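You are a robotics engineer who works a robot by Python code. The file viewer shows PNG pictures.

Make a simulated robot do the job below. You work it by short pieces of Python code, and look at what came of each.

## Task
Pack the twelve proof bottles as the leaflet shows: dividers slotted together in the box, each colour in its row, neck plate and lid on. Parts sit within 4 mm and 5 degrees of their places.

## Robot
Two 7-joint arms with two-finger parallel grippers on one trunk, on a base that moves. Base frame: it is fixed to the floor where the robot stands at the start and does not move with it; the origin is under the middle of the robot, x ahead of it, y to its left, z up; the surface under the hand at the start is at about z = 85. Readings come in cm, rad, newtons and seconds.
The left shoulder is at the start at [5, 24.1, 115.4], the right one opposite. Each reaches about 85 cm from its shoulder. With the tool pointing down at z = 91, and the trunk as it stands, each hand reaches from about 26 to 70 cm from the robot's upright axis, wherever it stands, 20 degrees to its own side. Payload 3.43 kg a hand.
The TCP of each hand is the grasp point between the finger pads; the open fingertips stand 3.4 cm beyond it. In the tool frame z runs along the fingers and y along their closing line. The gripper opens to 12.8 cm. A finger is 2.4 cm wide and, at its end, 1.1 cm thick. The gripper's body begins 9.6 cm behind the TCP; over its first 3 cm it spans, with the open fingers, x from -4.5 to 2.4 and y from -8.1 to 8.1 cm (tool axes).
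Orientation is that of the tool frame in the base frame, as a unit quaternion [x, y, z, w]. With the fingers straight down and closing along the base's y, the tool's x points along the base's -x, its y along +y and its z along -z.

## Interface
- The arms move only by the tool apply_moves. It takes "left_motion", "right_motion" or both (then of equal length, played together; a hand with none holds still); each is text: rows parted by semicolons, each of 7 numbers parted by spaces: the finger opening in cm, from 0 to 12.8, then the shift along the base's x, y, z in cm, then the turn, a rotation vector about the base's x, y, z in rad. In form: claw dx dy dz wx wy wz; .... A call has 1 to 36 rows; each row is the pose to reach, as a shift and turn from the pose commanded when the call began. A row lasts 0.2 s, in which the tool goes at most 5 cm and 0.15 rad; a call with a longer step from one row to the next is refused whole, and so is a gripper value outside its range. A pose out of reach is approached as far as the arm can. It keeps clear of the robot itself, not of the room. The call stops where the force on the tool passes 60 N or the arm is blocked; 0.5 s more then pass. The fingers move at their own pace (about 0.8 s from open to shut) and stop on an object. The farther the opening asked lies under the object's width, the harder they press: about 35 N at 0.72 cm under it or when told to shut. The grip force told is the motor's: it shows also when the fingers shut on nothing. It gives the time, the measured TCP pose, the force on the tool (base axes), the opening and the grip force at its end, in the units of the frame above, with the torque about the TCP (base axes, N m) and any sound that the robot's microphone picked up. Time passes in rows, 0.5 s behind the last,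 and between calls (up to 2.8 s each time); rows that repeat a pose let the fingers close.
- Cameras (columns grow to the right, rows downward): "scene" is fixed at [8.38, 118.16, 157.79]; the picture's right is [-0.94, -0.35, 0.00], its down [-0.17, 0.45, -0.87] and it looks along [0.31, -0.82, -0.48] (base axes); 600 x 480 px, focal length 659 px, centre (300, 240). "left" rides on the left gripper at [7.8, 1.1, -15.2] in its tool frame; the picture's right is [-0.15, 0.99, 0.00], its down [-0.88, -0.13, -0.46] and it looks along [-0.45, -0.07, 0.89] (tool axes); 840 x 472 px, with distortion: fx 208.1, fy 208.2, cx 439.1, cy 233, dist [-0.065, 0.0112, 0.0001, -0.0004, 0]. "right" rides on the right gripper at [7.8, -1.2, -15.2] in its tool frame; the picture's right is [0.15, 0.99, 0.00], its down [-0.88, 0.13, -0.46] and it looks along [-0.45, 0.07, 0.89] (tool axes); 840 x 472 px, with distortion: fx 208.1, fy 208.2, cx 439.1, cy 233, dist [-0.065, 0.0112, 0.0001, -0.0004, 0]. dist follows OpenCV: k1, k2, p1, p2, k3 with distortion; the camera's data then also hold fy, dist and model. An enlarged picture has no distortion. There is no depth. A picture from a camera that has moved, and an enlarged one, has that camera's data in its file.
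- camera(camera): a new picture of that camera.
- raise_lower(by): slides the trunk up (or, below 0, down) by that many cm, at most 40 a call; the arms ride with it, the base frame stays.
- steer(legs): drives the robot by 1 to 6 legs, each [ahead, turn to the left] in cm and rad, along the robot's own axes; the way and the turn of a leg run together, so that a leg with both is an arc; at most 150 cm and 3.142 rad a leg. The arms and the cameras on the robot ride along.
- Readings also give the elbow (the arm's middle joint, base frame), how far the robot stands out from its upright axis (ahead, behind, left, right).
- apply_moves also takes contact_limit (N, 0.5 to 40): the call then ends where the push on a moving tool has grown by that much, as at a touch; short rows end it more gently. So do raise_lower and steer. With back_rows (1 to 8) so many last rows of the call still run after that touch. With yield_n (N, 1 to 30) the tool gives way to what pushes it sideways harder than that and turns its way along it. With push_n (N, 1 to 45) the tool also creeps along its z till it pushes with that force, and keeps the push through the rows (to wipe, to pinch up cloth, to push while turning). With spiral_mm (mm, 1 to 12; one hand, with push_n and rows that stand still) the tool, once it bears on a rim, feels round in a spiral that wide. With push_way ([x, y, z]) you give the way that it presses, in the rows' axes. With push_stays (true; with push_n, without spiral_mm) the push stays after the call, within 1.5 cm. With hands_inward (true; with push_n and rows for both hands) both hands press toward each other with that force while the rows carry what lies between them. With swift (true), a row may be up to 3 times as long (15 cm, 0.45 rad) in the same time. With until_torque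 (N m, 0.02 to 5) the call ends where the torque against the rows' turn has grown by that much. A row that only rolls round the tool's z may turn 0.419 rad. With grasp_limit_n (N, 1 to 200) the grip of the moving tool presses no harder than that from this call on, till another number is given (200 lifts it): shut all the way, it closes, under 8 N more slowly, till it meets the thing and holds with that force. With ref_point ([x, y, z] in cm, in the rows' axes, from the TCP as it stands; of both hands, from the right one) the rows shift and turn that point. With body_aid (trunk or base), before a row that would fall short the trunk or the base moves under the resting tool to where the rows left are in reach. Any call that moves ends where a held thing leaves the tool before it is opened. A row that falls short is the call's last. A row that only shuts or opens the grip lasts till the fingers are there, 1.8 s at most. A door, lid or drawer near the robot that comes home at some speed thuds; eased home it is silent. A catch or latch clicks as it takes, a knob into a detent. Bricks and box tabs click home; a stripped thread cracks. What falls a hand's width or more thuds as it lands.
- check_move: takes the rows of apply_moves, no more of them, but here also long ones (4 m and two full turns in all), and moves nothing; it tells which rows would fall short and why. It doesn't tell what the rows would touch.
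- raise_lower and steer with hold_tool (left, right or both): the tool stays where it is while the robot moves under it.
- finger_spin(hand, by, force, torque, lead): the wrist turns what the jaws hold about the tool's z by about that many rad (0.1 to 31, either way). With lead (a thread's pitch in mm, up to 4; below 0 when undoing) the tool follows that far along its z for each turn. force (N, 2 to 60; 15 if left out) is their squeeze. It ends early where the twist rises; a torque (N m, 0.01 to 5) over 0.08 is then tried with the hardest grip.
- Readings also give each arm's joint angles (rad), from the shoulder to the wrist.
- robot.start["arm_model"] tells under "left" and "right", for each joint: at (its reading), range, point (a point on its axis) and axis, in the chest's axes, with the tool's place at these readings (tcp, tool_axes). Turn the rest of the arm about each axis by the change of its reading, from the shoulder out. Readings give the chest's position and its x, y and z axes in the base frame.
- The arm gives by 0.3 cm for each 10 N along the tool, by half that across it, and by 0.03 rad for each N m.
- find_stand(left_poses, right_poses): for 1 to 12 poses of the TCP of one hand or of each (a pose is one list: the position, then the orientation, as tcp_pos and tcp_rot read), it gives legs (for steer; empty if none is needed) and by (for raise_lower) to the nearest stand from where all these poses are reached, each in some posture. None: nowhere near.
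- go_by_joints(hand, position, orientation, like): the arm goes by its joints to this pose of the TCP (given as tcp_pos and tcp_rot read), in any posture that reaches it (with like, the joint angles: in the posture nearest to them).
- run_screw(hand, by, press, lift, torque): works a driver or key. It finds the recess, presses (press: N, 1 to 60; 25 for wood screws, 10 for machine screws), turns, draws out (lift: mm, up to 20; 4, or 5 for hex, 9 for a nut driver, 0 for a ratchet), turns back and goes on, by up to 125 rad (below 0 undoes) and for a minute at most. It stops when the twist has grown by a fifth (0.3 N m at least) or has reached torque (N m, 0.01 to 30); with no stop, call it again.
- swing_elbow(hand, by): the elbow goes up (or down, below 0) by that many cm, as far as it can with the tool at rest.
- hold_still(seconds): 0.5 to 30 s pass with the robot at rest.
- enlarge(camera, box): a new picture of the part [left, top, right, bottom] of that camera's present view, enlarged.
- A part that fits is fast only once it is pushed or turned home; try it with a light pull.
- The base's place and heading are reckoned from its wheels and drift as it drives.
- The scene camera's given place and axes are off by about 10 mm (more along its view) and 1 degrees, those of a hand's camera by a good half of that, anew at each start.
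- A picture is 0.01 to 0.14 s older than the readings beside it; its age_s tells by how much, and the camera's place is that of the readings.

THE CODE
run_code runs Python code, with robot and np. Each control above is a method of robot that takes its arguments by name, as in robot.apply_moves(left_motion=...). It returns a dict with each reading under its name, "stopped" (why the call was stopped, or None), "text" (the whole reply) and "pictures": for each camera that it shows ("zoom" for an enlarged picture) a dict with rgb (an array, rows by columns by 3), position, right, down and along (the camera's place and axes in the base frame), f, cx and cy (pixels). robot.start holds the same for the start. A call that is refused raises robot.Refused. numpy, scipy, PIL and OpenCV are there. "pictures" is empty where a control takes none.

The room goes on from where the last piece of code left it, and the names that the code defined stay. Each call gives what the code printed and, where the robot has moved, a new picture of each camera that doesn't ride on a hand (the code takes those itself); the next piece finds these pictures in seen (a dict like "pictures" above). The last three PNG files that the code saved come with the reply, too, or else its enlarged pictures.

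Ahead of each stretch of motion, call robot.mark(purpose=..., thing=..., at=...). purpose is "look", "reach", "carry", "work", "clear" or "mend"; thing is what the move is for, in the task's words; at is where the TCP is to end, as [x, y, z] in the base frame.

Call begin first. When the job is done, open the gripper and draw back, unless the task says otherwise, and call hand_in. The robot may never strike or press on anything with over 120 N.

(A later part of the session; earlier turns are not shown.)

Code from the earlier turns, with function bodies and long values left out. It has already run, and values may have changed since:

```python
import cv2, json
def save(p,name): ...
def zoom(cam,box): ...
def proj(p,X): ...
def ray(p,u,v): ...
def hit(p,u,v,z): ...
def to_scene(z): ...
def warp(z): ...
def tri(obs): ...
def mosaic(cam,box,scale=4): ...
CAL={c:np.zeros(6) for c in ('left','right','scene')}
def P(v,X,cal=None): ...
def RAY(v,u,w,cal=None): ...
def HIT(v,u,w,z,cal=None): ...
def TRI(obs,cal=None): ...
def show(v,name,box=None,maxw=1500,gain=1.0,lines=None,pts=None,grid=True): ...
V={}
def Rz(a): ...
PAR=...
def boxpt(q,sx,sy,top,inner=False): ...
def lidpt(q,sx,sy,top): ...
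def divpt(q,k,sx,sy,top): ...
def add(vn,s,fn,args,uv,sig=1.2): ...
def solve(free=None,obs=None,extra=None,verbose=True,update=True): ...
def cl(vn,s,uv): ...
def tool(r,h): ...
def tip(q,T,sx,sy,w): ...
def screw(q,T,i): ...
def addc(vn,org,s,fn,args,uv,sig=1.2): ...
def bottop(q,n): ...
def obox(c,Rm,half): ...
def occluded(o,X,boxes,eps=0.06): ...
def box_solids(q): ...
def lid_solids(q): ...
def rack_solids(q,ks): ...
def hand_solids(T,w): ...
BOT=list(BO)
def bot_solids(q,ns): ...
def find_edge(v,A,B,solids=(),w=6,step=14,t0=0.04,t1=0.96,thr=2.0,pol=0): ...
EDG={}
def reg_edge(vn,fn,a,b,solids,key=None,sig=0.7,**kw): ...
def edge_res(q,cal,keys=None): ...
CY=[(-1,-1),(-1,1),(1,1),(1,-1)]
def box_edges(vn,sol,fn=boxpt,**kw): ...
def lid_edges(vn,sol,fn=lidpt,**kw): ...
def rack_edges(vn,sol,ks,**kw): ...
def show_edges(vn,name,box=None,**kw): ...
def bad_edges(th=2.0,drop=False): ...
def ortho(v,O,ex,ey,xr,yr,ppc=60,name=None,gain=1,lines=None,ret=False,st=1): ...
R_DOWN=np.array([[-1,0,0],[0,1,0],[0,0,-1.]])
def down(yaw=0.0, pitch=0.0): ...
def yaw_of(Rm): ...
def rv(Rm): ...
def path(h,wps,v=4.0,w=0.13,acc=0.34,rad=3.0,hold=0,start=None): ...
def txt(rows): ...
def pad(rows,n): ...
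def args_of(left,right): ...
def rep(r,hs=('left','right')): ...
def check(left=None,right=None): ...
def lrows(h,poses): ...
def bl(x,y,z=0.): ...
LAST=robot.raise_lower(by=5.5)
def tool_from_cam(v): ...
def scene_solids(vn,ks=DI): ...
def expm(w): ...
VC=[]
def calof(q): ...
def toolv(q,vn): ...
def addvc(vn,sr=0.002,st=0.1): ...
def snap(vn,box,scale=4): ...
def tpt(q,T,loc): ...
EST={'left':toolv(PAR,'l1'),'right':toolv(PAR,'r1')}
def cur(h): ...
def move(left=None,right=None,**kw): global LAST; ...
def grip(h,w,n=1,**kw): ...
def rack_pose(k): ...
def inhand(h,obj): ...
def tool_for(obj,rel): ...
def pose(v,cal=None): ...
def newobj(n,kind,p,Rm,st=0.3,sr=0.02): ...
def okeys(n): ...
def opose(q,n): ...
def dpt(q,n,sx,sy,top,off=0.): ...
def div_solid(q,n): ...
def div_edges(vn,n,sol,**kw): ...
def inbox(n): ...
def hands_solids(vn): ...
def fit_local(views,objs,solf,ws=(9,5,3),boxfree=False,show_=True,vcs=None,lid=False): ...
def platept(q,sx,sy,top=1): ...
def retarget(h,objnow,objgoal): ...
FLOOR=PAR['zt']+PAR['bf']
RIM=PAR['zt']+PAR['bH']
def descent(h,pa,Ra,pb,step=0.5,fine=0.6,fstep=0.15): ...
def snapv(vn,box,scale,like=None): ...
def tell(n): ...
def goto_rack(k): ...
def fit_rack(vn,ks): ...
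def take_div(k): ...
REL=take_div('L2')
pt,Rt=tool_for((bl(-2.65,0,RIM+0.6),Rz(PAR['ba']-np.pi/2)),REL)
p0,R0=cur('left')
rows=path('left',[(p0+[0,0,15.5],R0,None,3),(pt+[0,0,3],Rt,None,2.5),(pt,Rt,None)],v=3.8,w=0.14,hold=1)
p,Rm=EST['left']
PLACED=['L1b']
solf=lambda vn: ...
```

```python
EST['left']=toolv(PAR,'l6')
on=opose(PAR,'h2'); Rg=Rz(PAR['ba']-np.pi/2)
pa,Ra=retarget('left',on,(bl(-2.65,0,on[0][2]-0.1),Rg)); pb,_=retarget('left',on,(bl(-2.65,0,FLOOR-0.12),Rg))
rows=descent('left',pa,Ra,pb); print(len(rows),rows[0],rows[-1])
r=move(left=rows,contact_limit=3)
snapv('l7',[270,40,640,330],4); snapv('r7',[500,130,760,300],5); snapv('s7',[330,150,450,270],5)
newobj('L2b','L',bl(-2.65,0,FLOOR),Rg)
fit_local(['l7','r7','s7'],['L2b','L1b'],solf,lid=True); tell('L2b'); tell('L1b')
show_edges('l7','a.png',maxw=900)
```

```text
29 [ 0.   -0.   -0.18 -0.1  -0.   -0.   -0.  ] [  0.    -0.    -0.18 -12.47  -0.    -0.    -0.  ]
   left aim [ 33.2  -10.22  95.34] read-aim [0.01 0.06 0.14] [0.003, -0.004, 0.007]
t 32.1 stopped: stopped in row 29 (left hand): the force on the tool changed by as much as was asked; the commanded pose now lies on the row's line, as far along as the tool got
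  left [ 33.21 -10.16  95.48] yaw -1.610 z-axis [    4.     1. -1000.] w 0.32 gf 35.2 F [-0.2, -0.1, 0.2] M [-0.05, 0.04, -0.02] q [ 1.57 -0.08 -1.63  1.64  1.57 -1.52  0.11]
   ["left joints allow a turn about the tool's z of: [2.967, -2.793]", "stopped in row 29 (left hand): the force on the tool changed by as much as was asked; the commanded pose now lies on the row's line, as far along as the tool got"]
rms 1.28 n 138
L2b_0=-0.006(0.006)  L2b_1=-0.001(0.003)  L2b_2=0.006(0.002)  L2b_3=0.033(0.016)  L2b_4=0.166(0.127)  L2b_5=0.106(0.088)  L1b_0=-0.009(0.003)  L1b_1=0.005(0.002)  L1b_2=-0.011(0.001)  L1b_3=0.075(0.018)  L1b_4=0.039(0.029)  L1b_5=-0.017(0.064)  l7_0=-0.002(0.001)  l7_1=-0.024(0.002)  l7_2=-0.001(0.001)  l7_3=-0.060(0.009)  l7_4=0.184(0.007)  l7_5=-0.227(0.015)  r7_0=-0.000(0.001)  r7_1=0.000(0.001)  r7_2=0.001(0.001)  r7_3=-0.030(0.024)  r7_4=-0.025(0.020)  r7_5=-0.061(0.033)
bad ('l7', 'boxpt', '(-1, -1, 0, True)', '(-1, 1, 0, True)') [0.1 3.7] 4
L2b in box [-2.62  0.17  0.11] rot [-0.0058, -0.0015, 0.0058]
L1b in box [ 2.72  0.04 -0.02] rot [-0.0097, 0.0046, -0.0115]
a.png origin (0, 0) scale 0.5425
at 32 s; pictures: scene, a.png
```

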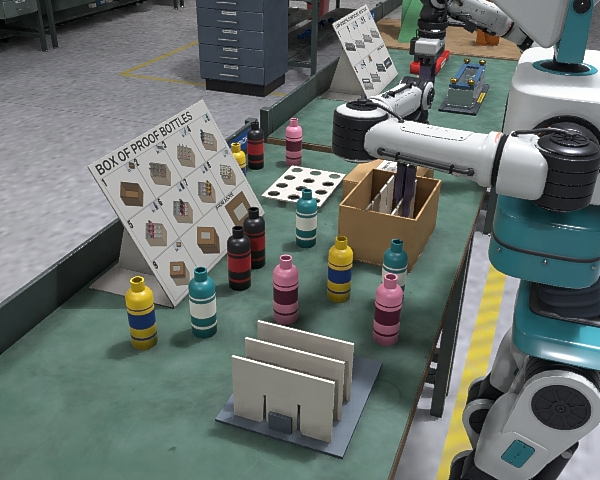

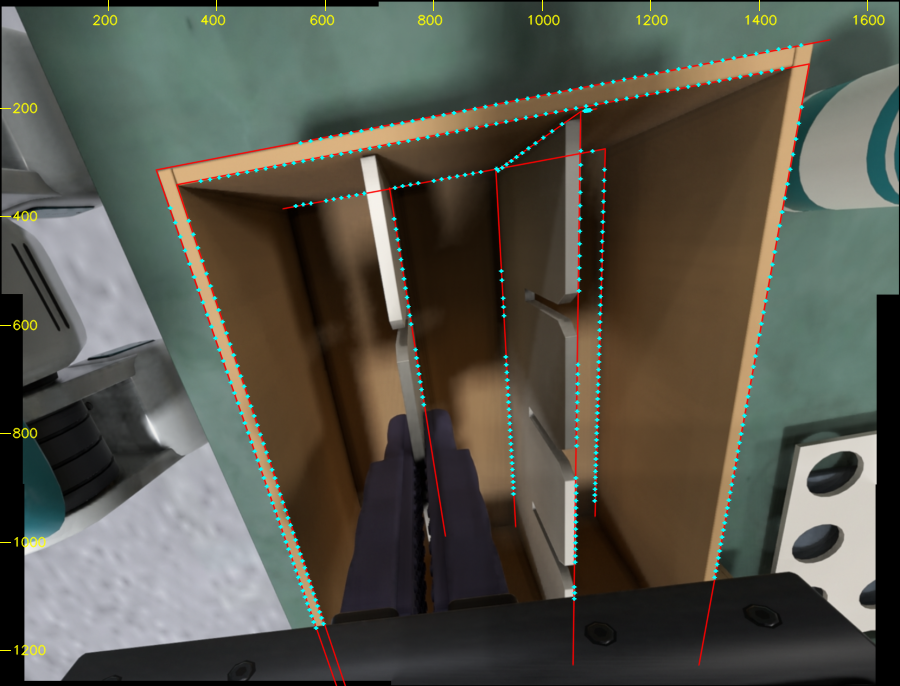

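```python
def model_lines(objs,box=True,lid=False):
    Ls=[]
    if box:
        for i in range(4):
            a,b=CY[i],CY[(i+1)%4]
            for e in [(1,),(1,True),(0,),(0,True)]: Ls.append((boxpt(PAR,*(a+e)),boxpt(PAR,*(b+e))))
    if lid:
        for i in range(4): Ls.append((lidpt(PAR,*CY[i],1),lidpt(PAR,*CY[(i+1)%4],1)))
    for n in objs:
        for sy in(-1,1): Ls.append((dpt(PAR,n,-1,sy,1),dpt(PAR,n,1,sy,1)))
    return Ls
def grad_of(v):
    if 'g' not in v:
        im=cv2.GaussianBlur(v['rgb'].astype(np.float32),(0,0),1.6)
        gx=cv2.Sobel(im,cv2.CV_32F,1,0)/8; gy=cv2.Sobel(im,cv2.CV_32F,0,1)/8
        m=cv2.erode((v['rgb'].sum(2)>0).astype(np.uint8),np.ones((13,13),np.uint8))[...,None]
        v['g']=((gx*m).astype(np.float16),(gy*m).astype(np.float16))
    return v['g']
def edge_samples(vn,Ls,sol,n=24):
    v=V[vn]; o,Rm=pose(v); X=[];N=[]; H,W=v['rgb'].shape[:2]
    for A,B in Ls:
        x=A+np.linspace(.03,.97,n)[:,None]*(B-A); x=x[((x-o)@Rm[:,2]>1)]
        if len(x)<2: continue
        uv=P(v,x); d=uv[-1]-uv[0]; d/=np.linalg.norm(d)+1e-9
        ok=~occluded(o,x,sol)&(uv[:,0]>20)&(uv[:,1]>20)&(uv[:,0]<W-20)&(uv[:,1]<H-20)
        X.append(x[ok]); N.append(np.tile([-d[1],d[0]],(ok.sum(),1)))
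    return np.concatenate(X),np.concatenate(N)
def score_shifts(vn,X,N,D):
    v=V[vn]; gx,gy=grad_of(v); H,W=gx.shape[:2]; out=[]
    if not len(X): return np.zeros(len(D))
    for ch in np.array_split(D,max(1,len(D)//400)):
        uv=P(v,(X[None]+ch[:,None]).reshape(-1,3)); u=np.clip(np.round(uv[:,0]).astype(int),0,W-1); w=np.clip(np.round(uv[:,1]).astype(int),0,H-1)
        n=np.tile(N,(len(ch),1)); g=np.linalg.norm(gx[w,u].astype(np.float32)*n[:,:1]+gy[w,u].astype(np.float32)*n[:,1:],axis=1)
        out.append(np.sqrt(np.minimum(g,25)).reshape(len(ch),-1).sum(1))
    return np.concatenate(out)
def grid3(r,st): a=np.arange(-r,r+1e-6,st); return np.stack(np.meshgrid(a,a,a),-1).reshape(-1,3)
def coarse_view(vn,Ls,sol,r=0.36):
    for k in okeys(vn): PAR[k]=0.
    CAL.update(calof(PAR)); X,N=edge_samples(vn,Ls,sol); D=grid3(r,r/8); s=score_shifts(vn,X,N,D); d=D[s.argmax()]
    for i in range(3): PAR[f'{vn}_{3+i}']=-float(d[i])
    CAL.update(calof(PAR)); return -d
def coarse_obj(n,views,solf,r=0.4):
    D=grid3(r,r/8); s=0; Ls=model_lines([n],box=False)+[(dpt(PAR,n,sx,sy,0),dpt(PAR,n,sx,sy,1)) for sx in(-1,1) for sy in(-1,1)]+[(dpt(PAR,n,-1,sy,0),dpt(PAR,n,1,sy,0)) for sy in(-1,1)]
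    for vn in views: X,N=edge_samples(vn,Ls,solf(vn)+div_solid(PAR,n)); s=s+score_shifts(vn,X,N,D)
    d=D[(s-3*np.linalg.norm(D,axis=1)).argmax()]
    for i in range(3): PAR[f'{n}_{3+i}']+=float(d[i])
    return d
def fit2(views,objs,new=(),lid=True,**kw):
    for k in [k for k in EDG if k[0] in views]: EDG.pop(k)
    for vn in views:
        if vn in VC: print(vn,coarse_view(vn,model_lines([],lid=lid),solf(vn)+sum([div_solid(PAR,n) for n in objs],[])),end=' ')
    for n in new: print(n,coarse_obj(n,views,solf),end=' ')
    fit_local(views,objs,solf,ws=(6,4,3),lid=lid,**kw)
    for n in objs: tell(n)
newobj('L2b','L',bl(-2.65,0,FLOOR),Rg,st=.2,sr=.01); newobj('L1b','L',bl(2.72,0,FLOOR),Rz(PAR['ba']-np.pi/2-.006),st=.2,sr=.01)
fit2(['l7','r7','s7'],['L2b','L1b'],new=['L2b'])
show_edges('l7','a.png',maxw=900)
```

```text
l7 [0.14 0.14 0.23] r7 [-0.04  0.   -0.09] L2b [-0.    0.05  0.1 ] rms 0.53 n 150
L2b_0=0.007(0.007)  L2b_1=0.000(0.002)  L2b_2=0.006(0.001)  L2b_3=0.023(0.019)  L2b_4=0.094(0.067)  L2b_5=0.019(0.051)  L1b_0=-0.001(0.002)  L1b_1=-0.001(0.002)  L1b_2=-0.000(0.001)  L1b_3=0.023(0.014)  L1b_4=-0.027(0.020)  L1b_5=-0.009(0.051)  l7_0=0.000(0.001)  l7_1=0.001(0.001)  l7_2=0.001(0.000)  l7_3=0.153(0.006)  l7_4=0.114(0.005)  l7_5=0.221(0.010)  r7_0=-0.000(0.001)  r7_1=-0.000(0.001)  r7_2=0.001(0.001)  r7_3=-0.031(0.023)  r7_4=-0.016(0.020)  r7_5=-0.074(0.032)
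L2b in box [-2.63  0.09  0.02] rot [0.0066, 0.0005, 0.0062]
L1b in box [ 2.74 -0.03 -0.01] rot [-0.0005, -0.0008, -0.0064]
a.png origin (0, 0) scale 0.5425
at 32 s; pictures: a.png
```

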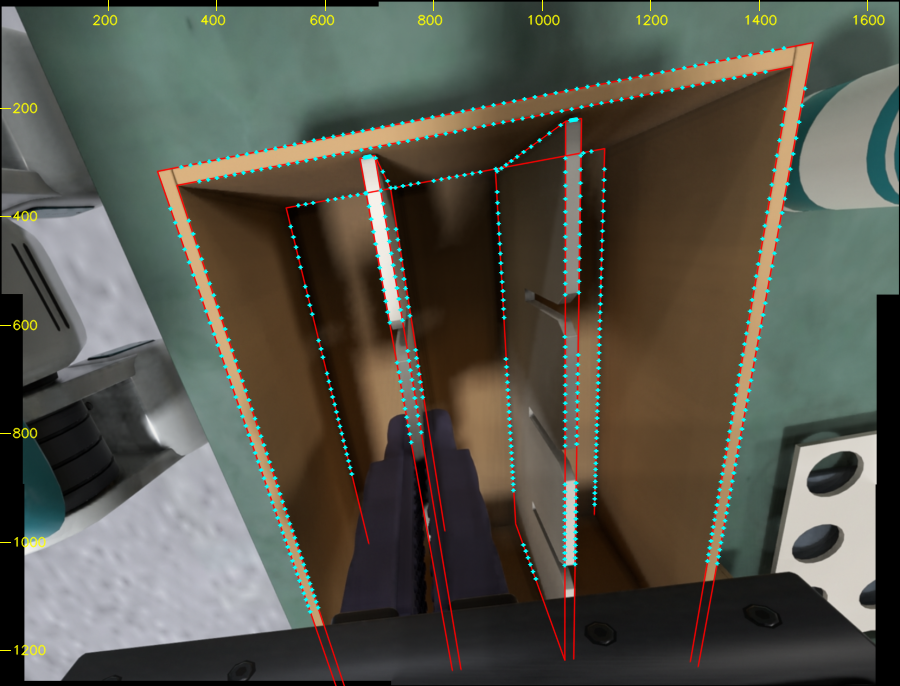

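```python
EST['left']=toolv(PAR,'l7')
robot.mark(purpose='clear',thing='second long divider',at=list(map(float,EST['left'][0]+[0,0,8])))
r=move(left=np.array([[0.8,0,0,0,0,0,0],[1.5,0,0,0,0,0,0],[2.6,0,0,0,0,0,0]],float))
PLACED=['L1b','L2b']
snapv('l8',[270,40,640,330],3); snapv('r8',[500,130,760,300],4)
fit2(['l8','r8'],['L2b','L1b'])
show_edges('l8','a.png',maxw=800)
p,Rm=inbox('L2b')
assert abs(p[0]+2.65)<.2 and abs(Rm[0,2])<0.015
r=goto_rack('C1')
def fit_rack(vn,ks):
    snapv(vn,[330,70,720,330],4); sol=rack_solids(PAR,ks)+hands_solids(vn)
    Ls=[(divpt(PAR,k,-1,sy,t),divpt(PAR,k,1,sy,t)) for k in ks for sy in(-1,1) for t in(0,1)]+[(divpt(PAR,k,sx,-1,0),divpt(PAR,k,sx,-1,1)) for k in ks for sx in(-1,1)]
    print(coarse_view(vn,Ls,sol,r=.24))
    for w in (6,4):
        rack_edges(vn,sol,ks,w=w)
        for k in ks: reg_edge(vn,divpt,(k,-1,-1,1),(k,-1,1,1),sol,t0=.3,t1=.7,step=1.5,w=w+3)
        keys=[k for k in EDG if k[0]==vn]
        solve(okeys(vn),obs=[],extra=[lambda q,cal:edge_res(q,cal,keys)],verbose=w==4)
    T=toolv(PAR,vn); print('tool',T[0],np.round(rv(T[1]@R_DOWN.T),4).tolist(),'aim',EST['left'][0]); EST['left']=T
    print('in hand',inhand('left',rack_pose(ks[0]))[0])
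fit_rack('l9',['C1','C2','C3']); show_edges('l9','b.png',maxw=900)
```

```text
left aim [ 33.23 -10.19  95.48] read-aim [-0.02  0.04  0.  ] [-0.0, -0.0, 0.001]
t 33.8 stopped: None
  left [ 33.21 -10.15  95.48] yaw -1.610 z-axis [    4.     1. -1000.] w 2.58 gf 0.1 F [0.2, -0.4, -0.3] M [0.01, -0.02, -0.03] q [ 1.57 -0.08 -1.63  1.64  1.57 -1.52  0.11]
   ['left_mean force: [-0.16, -0.07, -0.07]', 'right_mean force: [0.05, 0.05, -0.04]', "left joints allow a turn about the tool's z of: [2.967, -2.793]"]
l8 [0.14 0.14 0.23] r8 [-0.04  0.   -0.09] rms 0.45 n 98
L2b_0=-0.000(0.008)  L2b_1=0.001(0.002)  L2b_2=0.005(0.001)  L2b_3=0.044(0.021)  L2b_4=0.022(0.076)  L2b_5=0.047(0.096)  L1b_0=-0.002(0.003)  L1b_1=-0.001(0.003)  L1b_2=-0.001(0.002)  L1b_3=0.025(0.040)  L1b_4=-0.035(0.035)  L1b_5=-0.033(0.176)  l8_0=0.001(0.001)  l8_1=0.000(0.001)  l8_2=0.001(0.001)  l8_3=0.143(0.008)  l8_4=0.118(0.006)  l8_5=0.215(0.012)  r8_0=-0.001(0.001)  r8_1=-0.000(0.001)  r8_2=0.001(0.001)  r8_3=-0.031(0.029)  r8_4=0.008(0.025)  r8_5=-0.079(0.039)
L2b in box [-2.61  0.02  0.05] rot [-0.0005, 0.0013, 0.0053]
L1b in box [ 2.75 -0.03 -0.03] rot [-0.0016, -0.0008, -0.0069]
a.png origin (0, 0) scale 0.6499
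21
   left aim [36.14 41.98 95.7 ] read-aim [ 0.11 -0.03 -0.07] [0.004, -0.002, -0.004]
t 38.4 stopped: None
  left [36.25 41.95 95.63] yaw -0.002 z-axis [    2.     4. -1000.] w 2.58 gf 0.0 F [-0.1, -0.2, 0.1] M [0.02, -0.01, 0.0] q [ 1.49  1.5  -1.52  2.02  1.54 -1.54  0.52]
   ["left joints allow a turn about the tool's z of: [3.491, -2.443]"]
[-0.03 -0.12  0.15]
rms 0.69 n 42
l9_0=-0.000(0.001)  l9_1=0.001(0.001)  l9_2=0.002(0.001)  l9_3=-0.033(0.005)  l9_4=-0.133(0.005)  l9_5=0.187(0.016)
tool [36.12 41.76 95.65] [0.0031, -0.0036, -0.0014] aim [36.14 41.98 95.7 ]
in hand [ 0.02  0.19 10.13]
b.png origin (0, 0) scale 0.5263
at 38 s; pictures: scene, a.png, b.png
```

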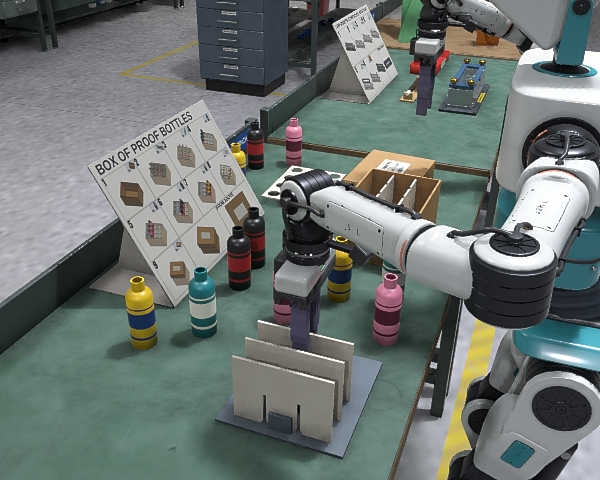

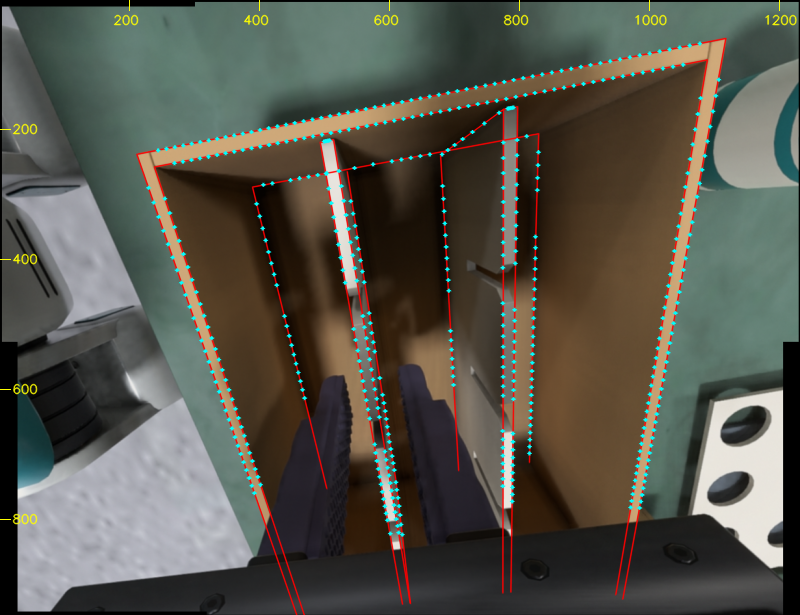

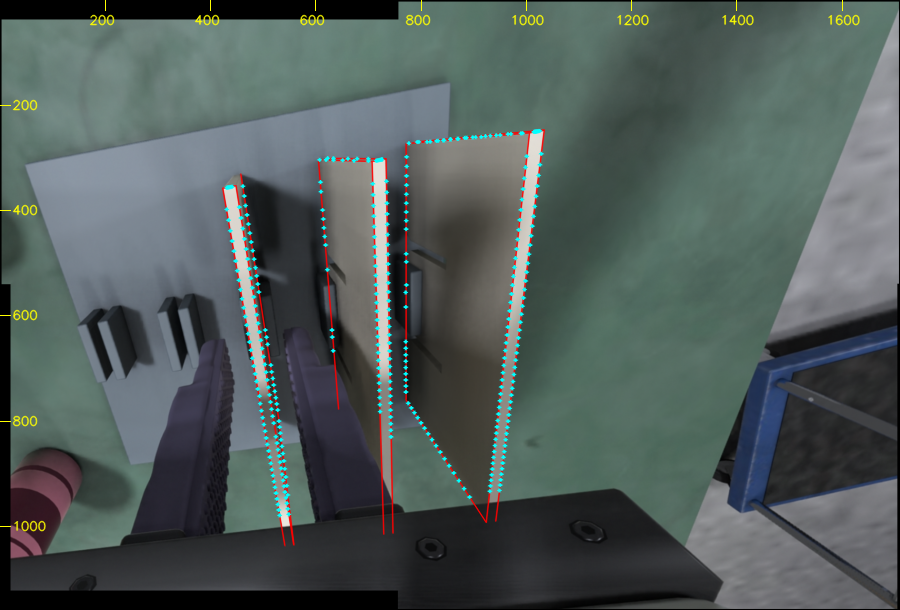

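```python
def carry_cross(k,yb,tag,name,bias=(0,-0.19,0)):
    global REL
    REL=take_div(k); print(REL[0])
    assert 0.2<LAST['left_gripper_width']<0.5
    pt,Rt=tool_for((bl(0,yb,RIM+0.6)+bias,Rz(PAR['ba'])),REL); p0,R0=cur('left')
    robot.mark(purpose='carry',thing=name,at=list(map(float,pt-[0,0,12.3])))
    rows=path('left',[(p0+[0,0,15.5],R0,None,3),(pt+[0,0,3],Rt,None,2.5),(pt,Rt,None)],v=3.9,w=0.14,hold=1); print(len(rows))
    r=move(left=rows)
    vs=[snapv('l'+tag,[230,110,660,330],5),snapv('r'+tag,[510,130,790,320],5),snapv('s'+tag,[330,120,450,270],5)]
    p,Rm=EST['left']; newobj('h'+tag,'C',p+Rm@REL[0]-bias,Rm@REL[1])
    fit2(vs,['h'+tag]+PLACED,new=['h'+tag])
    show_edges(vs[0],'a.png',maxw=1100); show_edges(vs[1],'b.png',maxw=900); show_edges(vs[2],'c.png',maxw=600)
carry_cross('C1',0,'10','first cross divider')
```

```text
left aim [36.12 41.95 95.65] read-aim [ 0.16  0.16 -0.09] [0.001, -0.0, -0.001]
t 39.1 stopped: None
  left [36.28 42.11 95.56] yaw -0.002 z-axis [    4.     4. -1000.] w 0.3 gf 35.3 F [0.7, -1.0, 0.3] M [0.01, -0.02, -0.03] q [ 1.49  1.51 -1.52  2.02  1.54 -1.54  0.51]
   ["left joints allow a turn about the tool's z of: [3.491, -2.443]"]
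[ 0.02  0.   10.13]
21
   left aim [ 35.84 -10.58 107.73] read-aim [ 0.14  0.1  -0.09] [-0.003, 0.002, -0.005]
t 43.5 stopped: None
  left [ 35.98 -10.48 107.64] yaw -0.052 z-axis [    2.    -0. -1000.] w 0.3 gf 35.1 F [-0.9, -0.1, 0.2] M [0.0, -0.02, 0.0] q [ 1.83 -0.09 -1.5   1.49  1.82 -1.64  1.54]
   ["left joints allow a turn about the tool's z of: [4.538, -1.745]"]
l10 [0.   0.05 0.05] r10 [-0.04  0.   -0.13] h10 [ 0.2  -0.   -0.05] rms 0.47 n 212
h10_0=-0.001(0.001)  h10_1=0.003(0.001)  h10_2=-0.005(0.001)  h10_3=0.151(0.011)  h10_4=-0.047(0.013)  h10_5=-0.023(0.011)  L1b_0=-0.001(0.004)  L1b_1=0.002(0.002)  L1b_2=-0.001(0.002)  L1b_3=-0.022(0.019)  L1b_4=-0.069(0.027)  L1b_5=0.039(0.061)  L2b_0=-0.001(0.004)  L2b_1=0.001(0.001)  L2b_2=0.005(0.001)  L2b_3=0.054(0.013)  L2b_4=0.016(0.029)  L2b_5=0.030(0.030)  l10_0=-0.000(0.000)  l10_1=0.003(0.001)  l10_2=0.002(0.000)  l10_3=0.010(0.009)  l10_4=0.036(0.010)  l10_5=0.049(0.012)  r10_0=-0.000(0.001)  r10_1=-0.000(0.001)  r10_2=0.001(0.001)  r10_3=-0.034(0.020)  r10_4=-0.015(0.018)  r10_5=-0.094(0.027)
bad ('l10', 'lidpt', '(-1, 1, 0)', '(1, 1, 0)') [2.8 0. ] 9
h10 in box [ 0.15 -0.04 12.27] rot [-0.0008, 0.0031, -0.0049]
L1b in box [ 2.7  -0.07  0.04] rot [-0.0015, 0.0015, -0.0067]
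L2b in box [-2.6   0.02  0.03] rot [-0.0013, 0.0006, 0.0046]
a.png origin (0, 0) scale 0.4723
b.png origin (0, 0) scale 0.5707
c.png origin (0, 0) scale 1.0
at 43 s; pictures: scene, a.png, b.png, c.png
```

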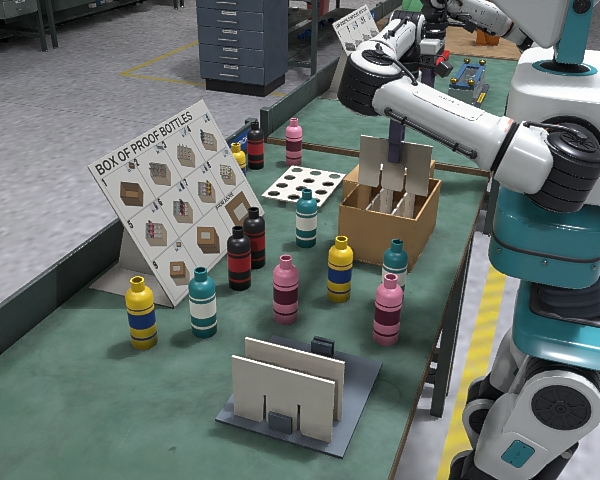

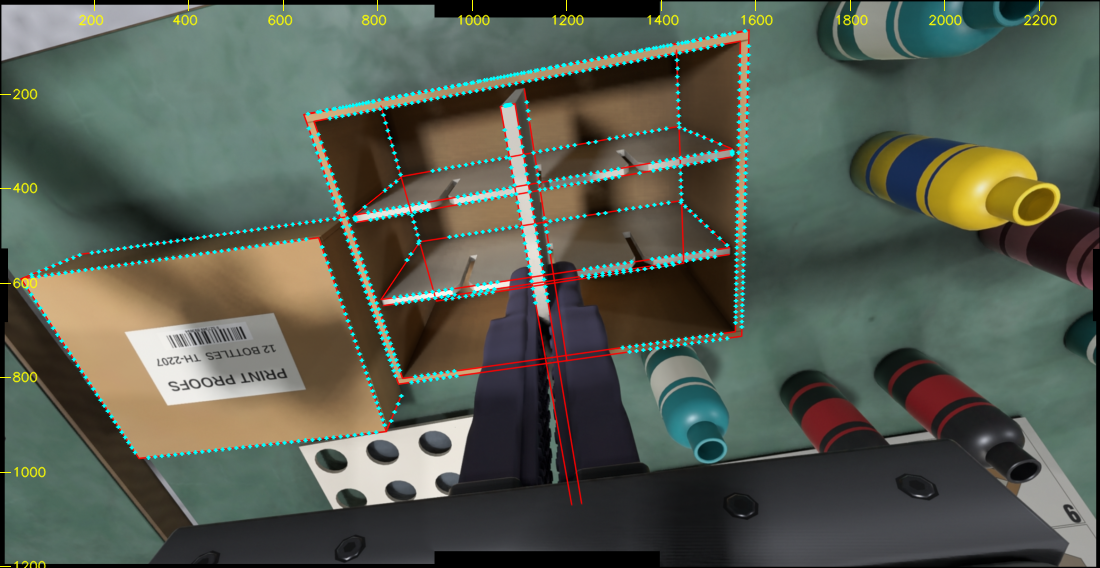

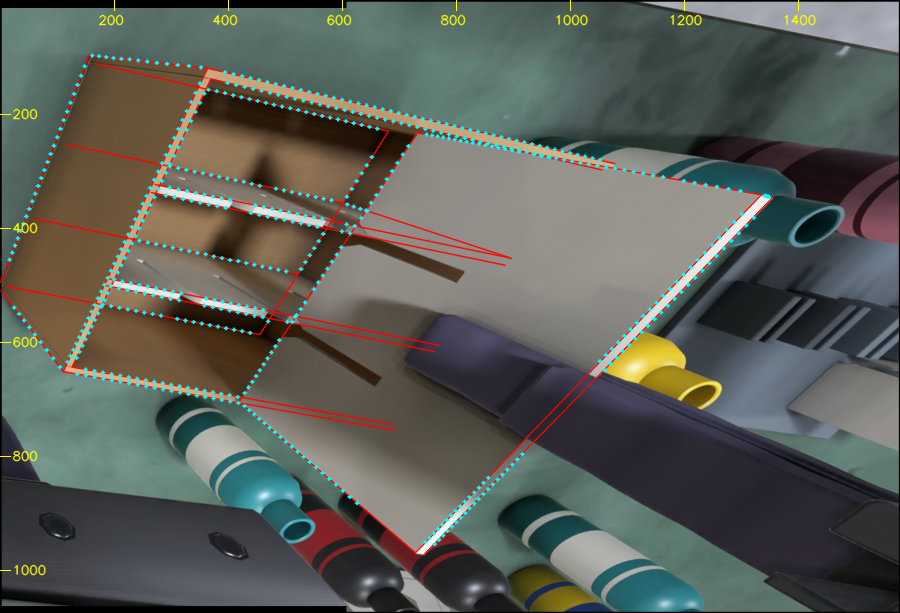

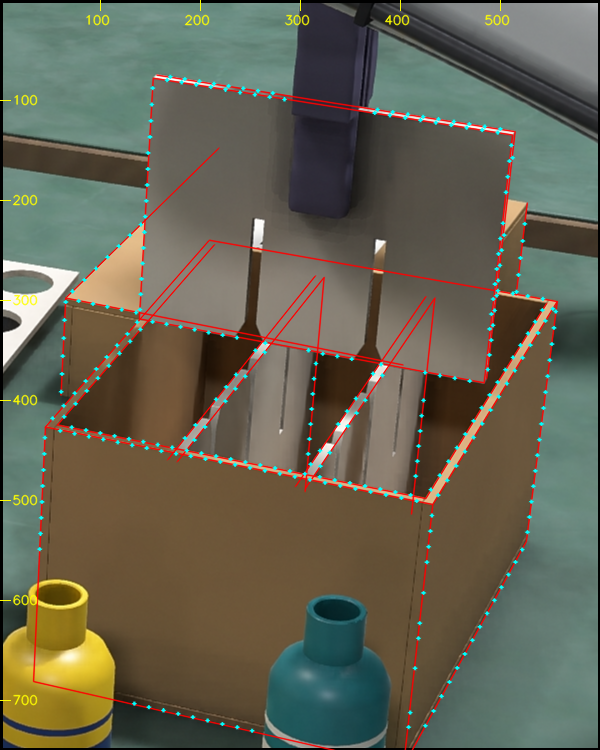

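```python
def lower_cross(tag,xb,yb,lim=5):
    EST['left']=toolv(PAR,'l'+tag); on=opose(PAR,'h'+tag); Rg=Rz(PAR['ba'])
    pa,Ra=retarget('left',on,(bl(xb,yb,on[0][2]-0.1),Rg)); pb,_=retarget('left',on,(bl(xb,yb,FLOOR-0.15),Rg))
    rows=descent('left',pa,Ra,pb); print(len(rows),rows[0],rows[-1])
    return move(left=rows,contact_limit=lim)
r=lower_cross('10',0.02,0)
newobj('C1b','C',bl(0,0,FLOOR),Rz(PAR['ba']),st=.2,sr=.01)
vs=[snapv('l11',[180,80,700,330],4),snapv('r11',[500,130,760,300],5),snapv('s11',[330,150,450,270],5)]
fit2(vs,['C1b']+PLACED,new=['C1b']); show_edges('l11','a.png',maxw=1200)
```

```text
29 [ 0.   -0.16  0.04 -0.1   0.   -0.    0.  ] [  0.    -0.16   0.04 -12.42   0.    -0.     0.  ]
   left aim [ 35.77 -10.36  95.3 ] read-aim [ 0.07 -0.06  0.13] [-0.001, -0.001, 0.004]
t 49.6 stopped: None
  left [ 35.84 -10.42  95.43] yaw -0.042 z-axis [    4.    -2. -1000.] w 0.3 gf 35.0 F [-0.1, 0.9, 3.4] M [-0.01, -0.08, -0.03] q [ 1.64 -0.08 -1.69  1.56  1.63 -1.45  1.6 ]
   ["left joints allow a turn about the tool's z of: [4.538, -1.396]"]
l11 [ 0.18 -0.04  0.23] r11 [ 0.05  0.   -0.09] C1b [-0.05 -0.   -0.  ] rms 0.86 n 198
C1b_0=-0.004(0.002)  C1b_1=0.001(0.002)  C1b_2=0.003(0.002)  C1b_3=-0.040(0.018)  C1b_4=-0.022(0.018)  C1b_5=0.007(0.013)  L1b_0=0.001(0.003)  L1b_1=0.001(0.002)  L1b_2=0.001(0.002)  L1b_3=-0.071(0.019)  L1b_4=0.037(0.014)  L1b_5=0.008(0.016)  L2b_0=-0.001(0.003)  L2b_1=-0.001(0.001)  L2b_2=0.004(0.001)  L2b_3=0.026(0.013)  L2b_4=0.020(0.015)  L2b_5=0.009(0.014)  l11_0=-0.000(0.000)  l11_1=0.002(0.001)  l11_2=-0.001(0.000)  l11_3=0.195(0.004)  l11_4=-0.039(0.006)  l11_5=0.205(0.007)  r11_0=-0.000(0.001)  r11_1=-0.001(0.001)  r11_2=0.000(0.001)  r11_3=0.017(0.025)  r11_4=-0.007(0.017)  r11_5=-0.083(0.032)
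C1b in box [-0.04 -0.02  0.01] rot [-0.004, 0.0005, 0.0028]
L1b in box [2.65 0.03 0.01] rot [0.0005, 0.0006, -0.0053]
L2b in box [-2.63  0.02  0.01] rot [-0.0007, -0.0006, 0.0042]
a.png origin (0, 0) scale 0.5231
at 50 s; pictures: scene, a.png
```

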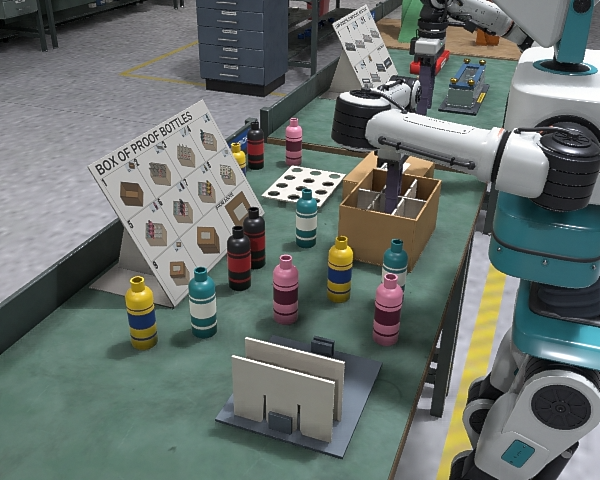

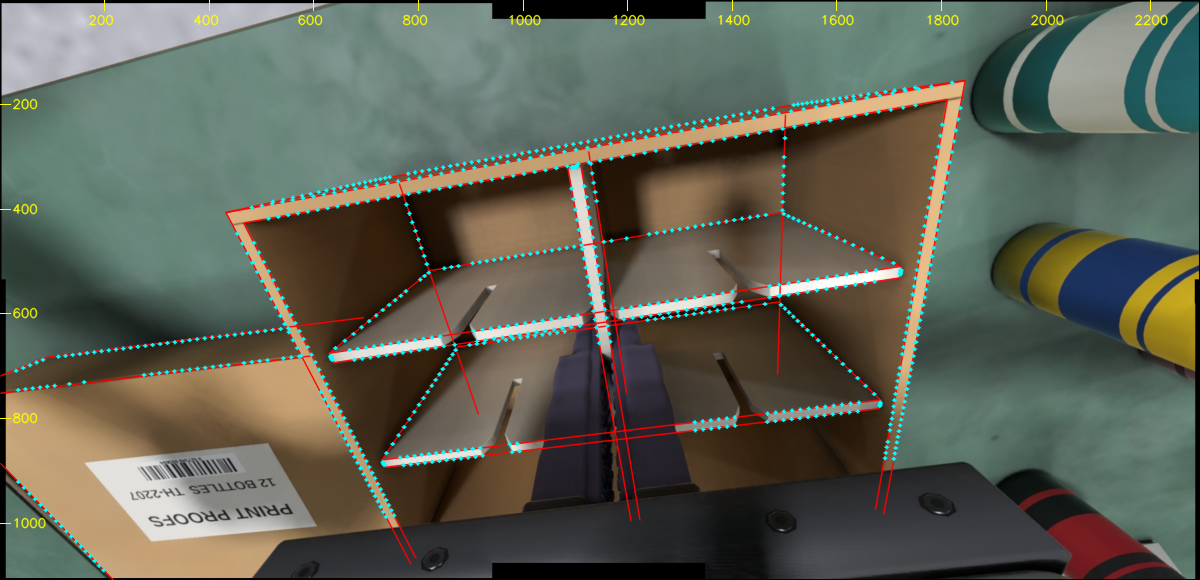

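```python
PLACED=['L1b','L2b','C1b']
def release_and_rack(vn,thing,k):
    EST['left']=toolv(PAR,vn)
    robot.mark(purpose='clear',thing=thing,at=list(map(float,EST['left'][0]+[0,0,8])))
    move(left=np.array([[1.0,0,0,0,0,0,0],[2.6,0,0,0,0,0,0]],float))
    g=divpt(PAR,k,0,0,1)+[0,0.2,0]; g[2]=95.7; p0,R0=cur('left')
    robot.mark(purpose='reach',thing={'C2':'second cross divider','C3':'third cross divider'}[k],at=list(map(float,g)))
    Rr=down(PAR['ra'])
    return move(left=path('left',[(np.r_[p0[:2],105],R0,2.6,3),(g+[0,0,9],Rr,2.6,3.5),(g,Rr,2.6)],v=3.9,w=0.14,hold=1))
r=release_and_rack('l11','first cross divider','C2')
fit_rack('l12',['C2','C3'])
assert abs(inhand('left',rack_pose('C2'))[0][1])<0.3
carry_cross('C2',-5.3,'13','second cross divider',bias=np.array([-0.12,-0.17,0]))
```

```text
left aim [ 35.72 -10.34  95.44] read-aim [-0.01  0.05 -0.07] [0.001, 0.001, 0.001]
t 50.8 stopped: None
  left [ 35.71 -10.29  95.37] yaw -0.042 z-axis [    2.    -2. -1000.] w 2.6 gf 0.0 F [-0.5, -0.4, -0.3] M [0.04, 0.02, 0.03] q [ 1.63 -0.08 -1.69  1.56  1.63 -1.45  1.6 ]
   ['left_mean force: [0.21, 0.2, 0.95]', 'right_mean force: [-0.42, 0.26, -0.01]', "left joints allow a turn about the tool's z of: [4.538, -1.396]"]
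   left aim [36.14 46.67 95.7 ] read-aim [ 0.09 -0.02 -0.28] [-0.002, 0.002, -0.004]
t 55.4 stopped: None
  left [36.23 46.65 95.42] yaw -0.002 z-axis [   -2.    -2. -1000.] w 2.6 gf 0.0 F [-0.4, -0.1, -0.3] M [0.0, 0.01, 0.03] q [ 1.5   1.56 -1.56  1.91  1.55 -1.52  0.35]
   ["left joints allow a turn about the tool's z of: [3.316, -2.618]"]
[-0.06 -0.12  0.15]
rms 0.64 n 28
l12_0=0.000(0.001)  l12_1=0.000(0.001)  l12_2=0.000(0.001)  l12_3=-0.050(0.006)  l12_4=-0.107(0.006)  l12_5=0.117(0.031)
tool [36.09 46.53 95.54] [-0.0015, 0.001, -0.0022] aim [36.14 46.67 95.7 ]
in hand [-0.06 -0.02 10.02]
   left aim [36.09 46.5  95.54] read-aim [0.21 0.23 0.05] [-0.001, -0.001, 0.0]
t 56.4 stopped: None
  left [36.3  46.73 95.59] yaw -0.002 z-axis [   -0.    -2. -1000.] w 0.29 gf 35.7 F [0.8, 0.5, -0.6] M [-0.02, -0.01, 0.01] q [ 1.5   1.56 -1.56  1.91  1.55 -1.52  0.35]
   ["left joints allow a turn about the tool's z of: [3.316, -2.618]"]
[-0.06 -0.   10.02]
24
   left aim [ 35.46 -15.81 107.63] read-aim [ 0.06  0.16 -0.02] [0.003, -0.005, 0.008]
t 61.4 stopped: None
  left [ 35.52 -15.65 107.61] yaw -0.040 z-axis [    4.     2. -1000.] w 0.29 gf 35.0 F [-0.6, 0.0, 0.0] M [-0.01, -0.01, 0.0] q [ 1.82 -0.26 -1.49  1.29  1.8  -1.66  1.53]
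   ["left joints allow a turn about the tool's z of: [4.538, -1.396]"]
l13 [-0.13  0.05  0.  ] r13 [ 0.05  0.05 -0.18] h13 [-0.05 -0.   -0.05] rms 0.88 n 230
h13_0=0.001(0.001)  h13_1=-0.004(0.001)  h13_2=0.003(0.001)  h13_3=0.006(0.012)  h13_4=0.025(0.013)  h13_5=-0.013(0.012)  L1b_0=0.002(0.004)  L1b_1=0.001(0.004)  L1b_2=0.001(0.002)  L1b_3=-0.049(0.036)  L1b_4=0.027(0.025)  L1b_5=-0.094(0.055)  L2b_0=0.003(0.004)  L2b_1=-0.001(0.002)  L2b_2=0.005(0.001)  L2b_3=0.033(0.016)  L2b_4=0.044(0.030)  L2b_5=-0.027(0.034)  C1b_0=-0.001(0.002)  C1b_1=0.005(0.002)  C1b_2=0.002(0.001)  C1b_3=-0.106(0.027)  C1b_4=-0.015(0.019)  C1b_5=-0.004(0.018)  l13_0=-0.000(0.000)  l13_1=0.002(0.001)  l13_2=0.000(0.000)  l13_3=-0.092(0.011)  l13_4=0.030(0.011)  l13_5=-0.019(0.011)  r13_0=-0.003(0.001)  r13_1=-0.002(0.001)  r13_2=-0.000(0.001)  r13_3=0.001(0.025)  r13_4=0.047(0.019)  r13_5=-0.062(0.028)
bad ('r13', 'boxpt', '(-1, 1, 1)', '(1, 1, 1)') [-0.5 -2.2] 22
bad ('r13', 'dpt', "('C1b', -1, -1, 0)", "('C1b', -1, -1, 1)") [-2.2 -2.1] 8
h13 in box [ 0.01 -5.28 12.28] rot [0.0013, -0.0043, 0.0033]
L1b in box [ 2.67  0.02 -0.09] rot [0.0024, 0.0011, -0.0053]
L2b in box [-2.62  0.05 -0.03] rot [0.0035, -0.0012, 0.0046]
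C1b in box [-0.11 -0.02 -0.  ] rot [-0.0016, 0.0046, 0.0015]
a.png origin (0, 0) scale 0.4723
b.png origin (0, 0) scale 0.5707
c.png origin (0, 0) scale 1.0
at 61 s; pictures: scene, a.png, b.png, c.png
```

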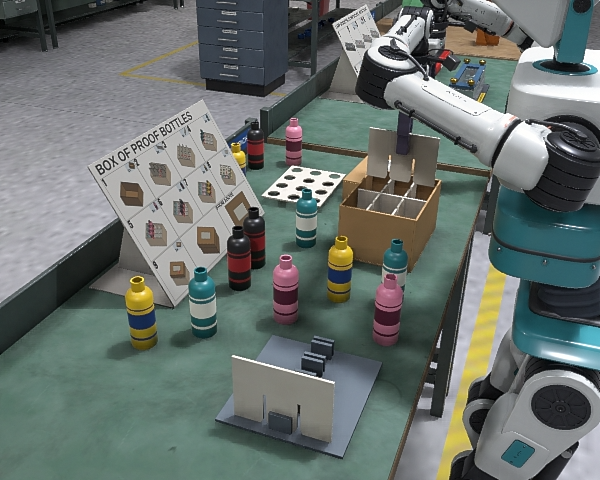

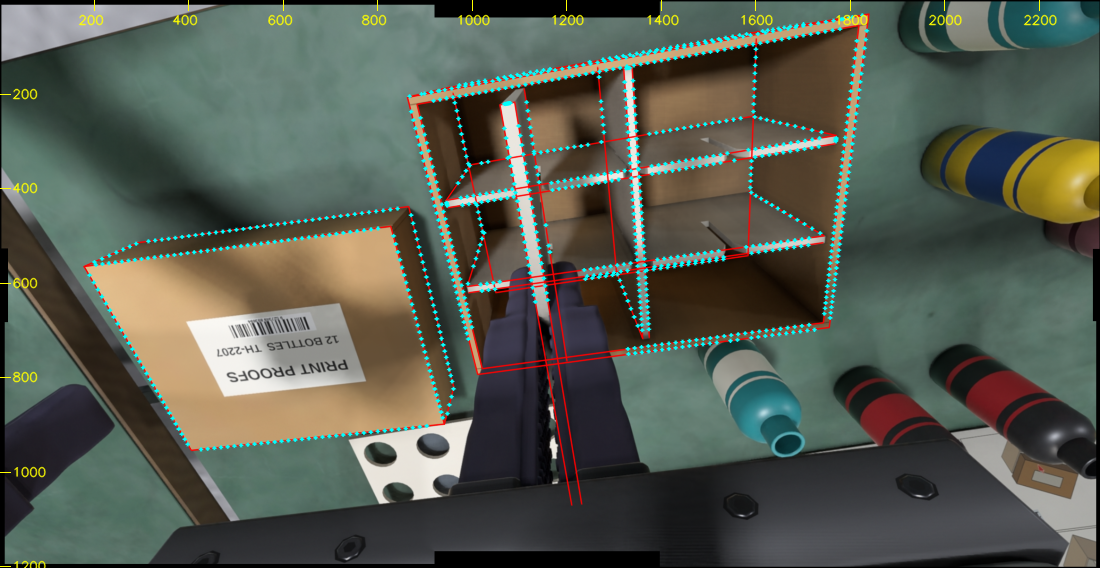

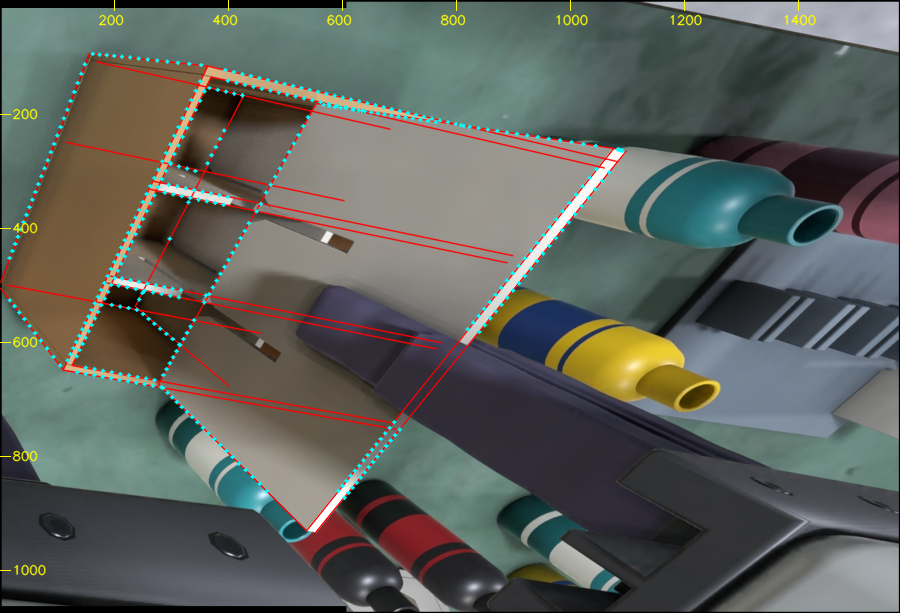

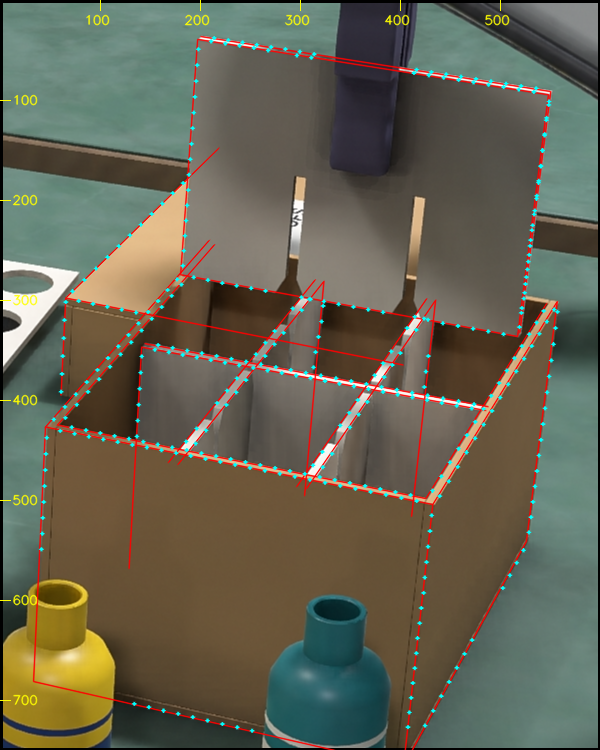

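```python
fit2(['l13','r13','s13'],['h13']+PLACED,boxfree=True)
p,_=inbox('h13'); assert abs(p[0])<.25 and abs(p[1]+5.3)<.25
r=lower_cross('13',0.03,-5.28)
newobj('C2b','C',bl(0,-5.3,FLOOR),Rz(PAR['ba']),st=.2,sr=.01)
vs=[snapv('l14',[200,80,760,330],4),snapv('s14',[330,150,450,270],5)]
fit2(vs,['C2b']+PLACED,new=['C2b'],boxfree=True); show_edges('l14','a.png',maxw=1200)
```

```text
l13 [-0.13  0.05  0.  ] r13 [ 0.05  0.05 -0.18] rms 0.66 n 234
h13_0=0.001(0.001)  h13_1=-0.004(0.001)  h13_2=0.004(0.001)  h13_3=-0.047(0.012)  h13_4=0.004(0.018)  h13_5=-0.019(0.013)  L1b_0=0.001(0.004)  L1b_1=0.000(0.002)  L1b_2=-0.000(0.002)  L1b_3=-0.107(0.020)  L1b_4=0.010(0.025)  L1b_5=-0.027(0.043)  L2b_0=0.003(0.004)  L2b_1=-0.002(0.002)  L2b_2=0.005(0.001)  L2b_3=-0.015(0.017)  L2b_4=0.016(0.029)  L2b_5=-0.002(0.031)  C1b_0=-0.001(0.002)  C1b_1=0.004(0.003)  C1b_2=0.003(0.001)  C1b_3=-0.132(0.028)  C1b_4=-0.024(0.022)  C1b_5=-0.011(0.019)  l13_0=-0.000(0.001)  l13_1=0.002(0.001)  l13_2=0.001(0.000)  l13_3=-0.138(0.011)  l13_4=0.010(0.018)  l13_5=-0.023(0.011)  r13_0=-0.003(0.001)  r13_1=-0.001(0.001)  r13_2=-0.001(0.001)  r13_3=-0.057(0.026)  r13_4=0.022(0.023)  r13_5=-0.063(0.028)  bx=35.800(0.007)  by=-10.390(0.014)  ba=-0.045(0.001)
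bad ('l13', 'dpt', "('C1b', -1, -1, 0)", "('C1b', 1, -1, 0)") [ 0.2 -2.4] 7
bad ('r13', 'boxpt', '(-1, 1, 1)', '(1, 1, 1)') [-0.4 -2.1] 23
bad ('r13', 'dpt', "('C1b', -1, -1, 0)", "('C1b', -1, -1, 1)") [-2.9 -3.1] 7
bad ('r13', 'dpt', "('C1b', -1, -1, 0)", "('C1b', 1, -1, 0)") [ 2.2 -0.6] 10
bad ('s13', 'dpt', "('L2b', 1, -1, 0)", "('L2b', 1, -1, 1)") [-2.8 -2.3] 3
h13 in box [ 0.02 -5.27 12.27] rot [0.0015, -0.0037, 0.0046]
L1b in box [ 2.67  0.04 -0.03] rot [0.0005, 0.0001, -0.005]
L2b in box [-2.61  0.04 -0.  ] rot [0.0028, -0.0015, 0.006]
C1b in box [-0.07 -0.   -0.01] rot [-0.0008, 0.0036, 0.0042]
29 [ 0.    0.05  0.   -0.1  -0.    0.   -0.  ] [  0.     0.05   0.   -12.42  -0.     0.    -0.  ]
   left aim [ 35.52 -15.67  95.27] read-aim [ 0.04 -0.    0.21] [0.003, -0.002, -0.001]
t 67.6 stopped: None
  left [ 35.56 -15.67  95.48] yaw -0.048 z-axis [    2.     2. -1000.] w 0.29 gf 34.8 F [-0.5, 0.9, 3.1] M [0.02, -0.03, -0.03] q [ 1.61 -0.26 -1.68  1.34  1.64 -1.47  1.55]
   ["left joints allow a turn about the tool's z of: [4.538, -1.396]"]
l14 [0.05 0.05 0.09] C2b [ 0.05 -0.   -0.  ] rms 0.46 n 166
C2b_0=0.001(0.002)  C2b_1=-0.000(0.003)  C2b_2=-0.003(0.003)  C2b_3=0.007(0.041)  C2b_4=-0.025(0.027)  C2b_5=-0.001(0.022)  L1b_0=-0.003(0.003)  L1b_1=0.002(0.002)  L1b_2=-0.003(0.002)  L1b_3=-0.142(0.021)  L1b_4=-0.051(0.020)  L1b_5=-0.010(0.019)  L2b_0=0.001(0.003)  L2b_1=-0.000(0.001)  L2b_2=0.004(0.001)  L2b_3=-0.047(0.016)  L2b_4=-0.051(0.022)  L2b_5=0.015(0.018)  C1b_0=0.003(0.002)  C1b_1=-0.001(0.003)  C1b_2=0.003(0.001)  C1b_3=-0.129(0.033)  C1b_4=-0.005(0.023)  C1b_5=-0.012(0.019)  l14_0=-0.000(0.000)  l14_1=-0.000(0.001)  l14_2=0.001(0.000)  l14_3=0.015(0.007)  l14_4=0.025(0.016)  l14_5=0.122(0.007)  bx=35.789(0.008)  by=-10.390(0.015)  ba=-0.044(0.001)
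C2b in box [ 0.02 -5.32 -0.  ] rot [0.0012, -0.0002, -0.0038]
L1b in box [ 2.65 -0.03 -0.01] rot [-0.0035, 0.0022, -0.0086]
L2b in box [-2.62 -0.02  0.01] rot [0.0007, -0.0002, 0.0048]
C1b in box [-0.06  0.02 -0.01] rot [0.0034, -0.0013, 0.0039]
a.png origin (0, 0) scale 0.4854
at 68 s; pictures: scene, a.png
```

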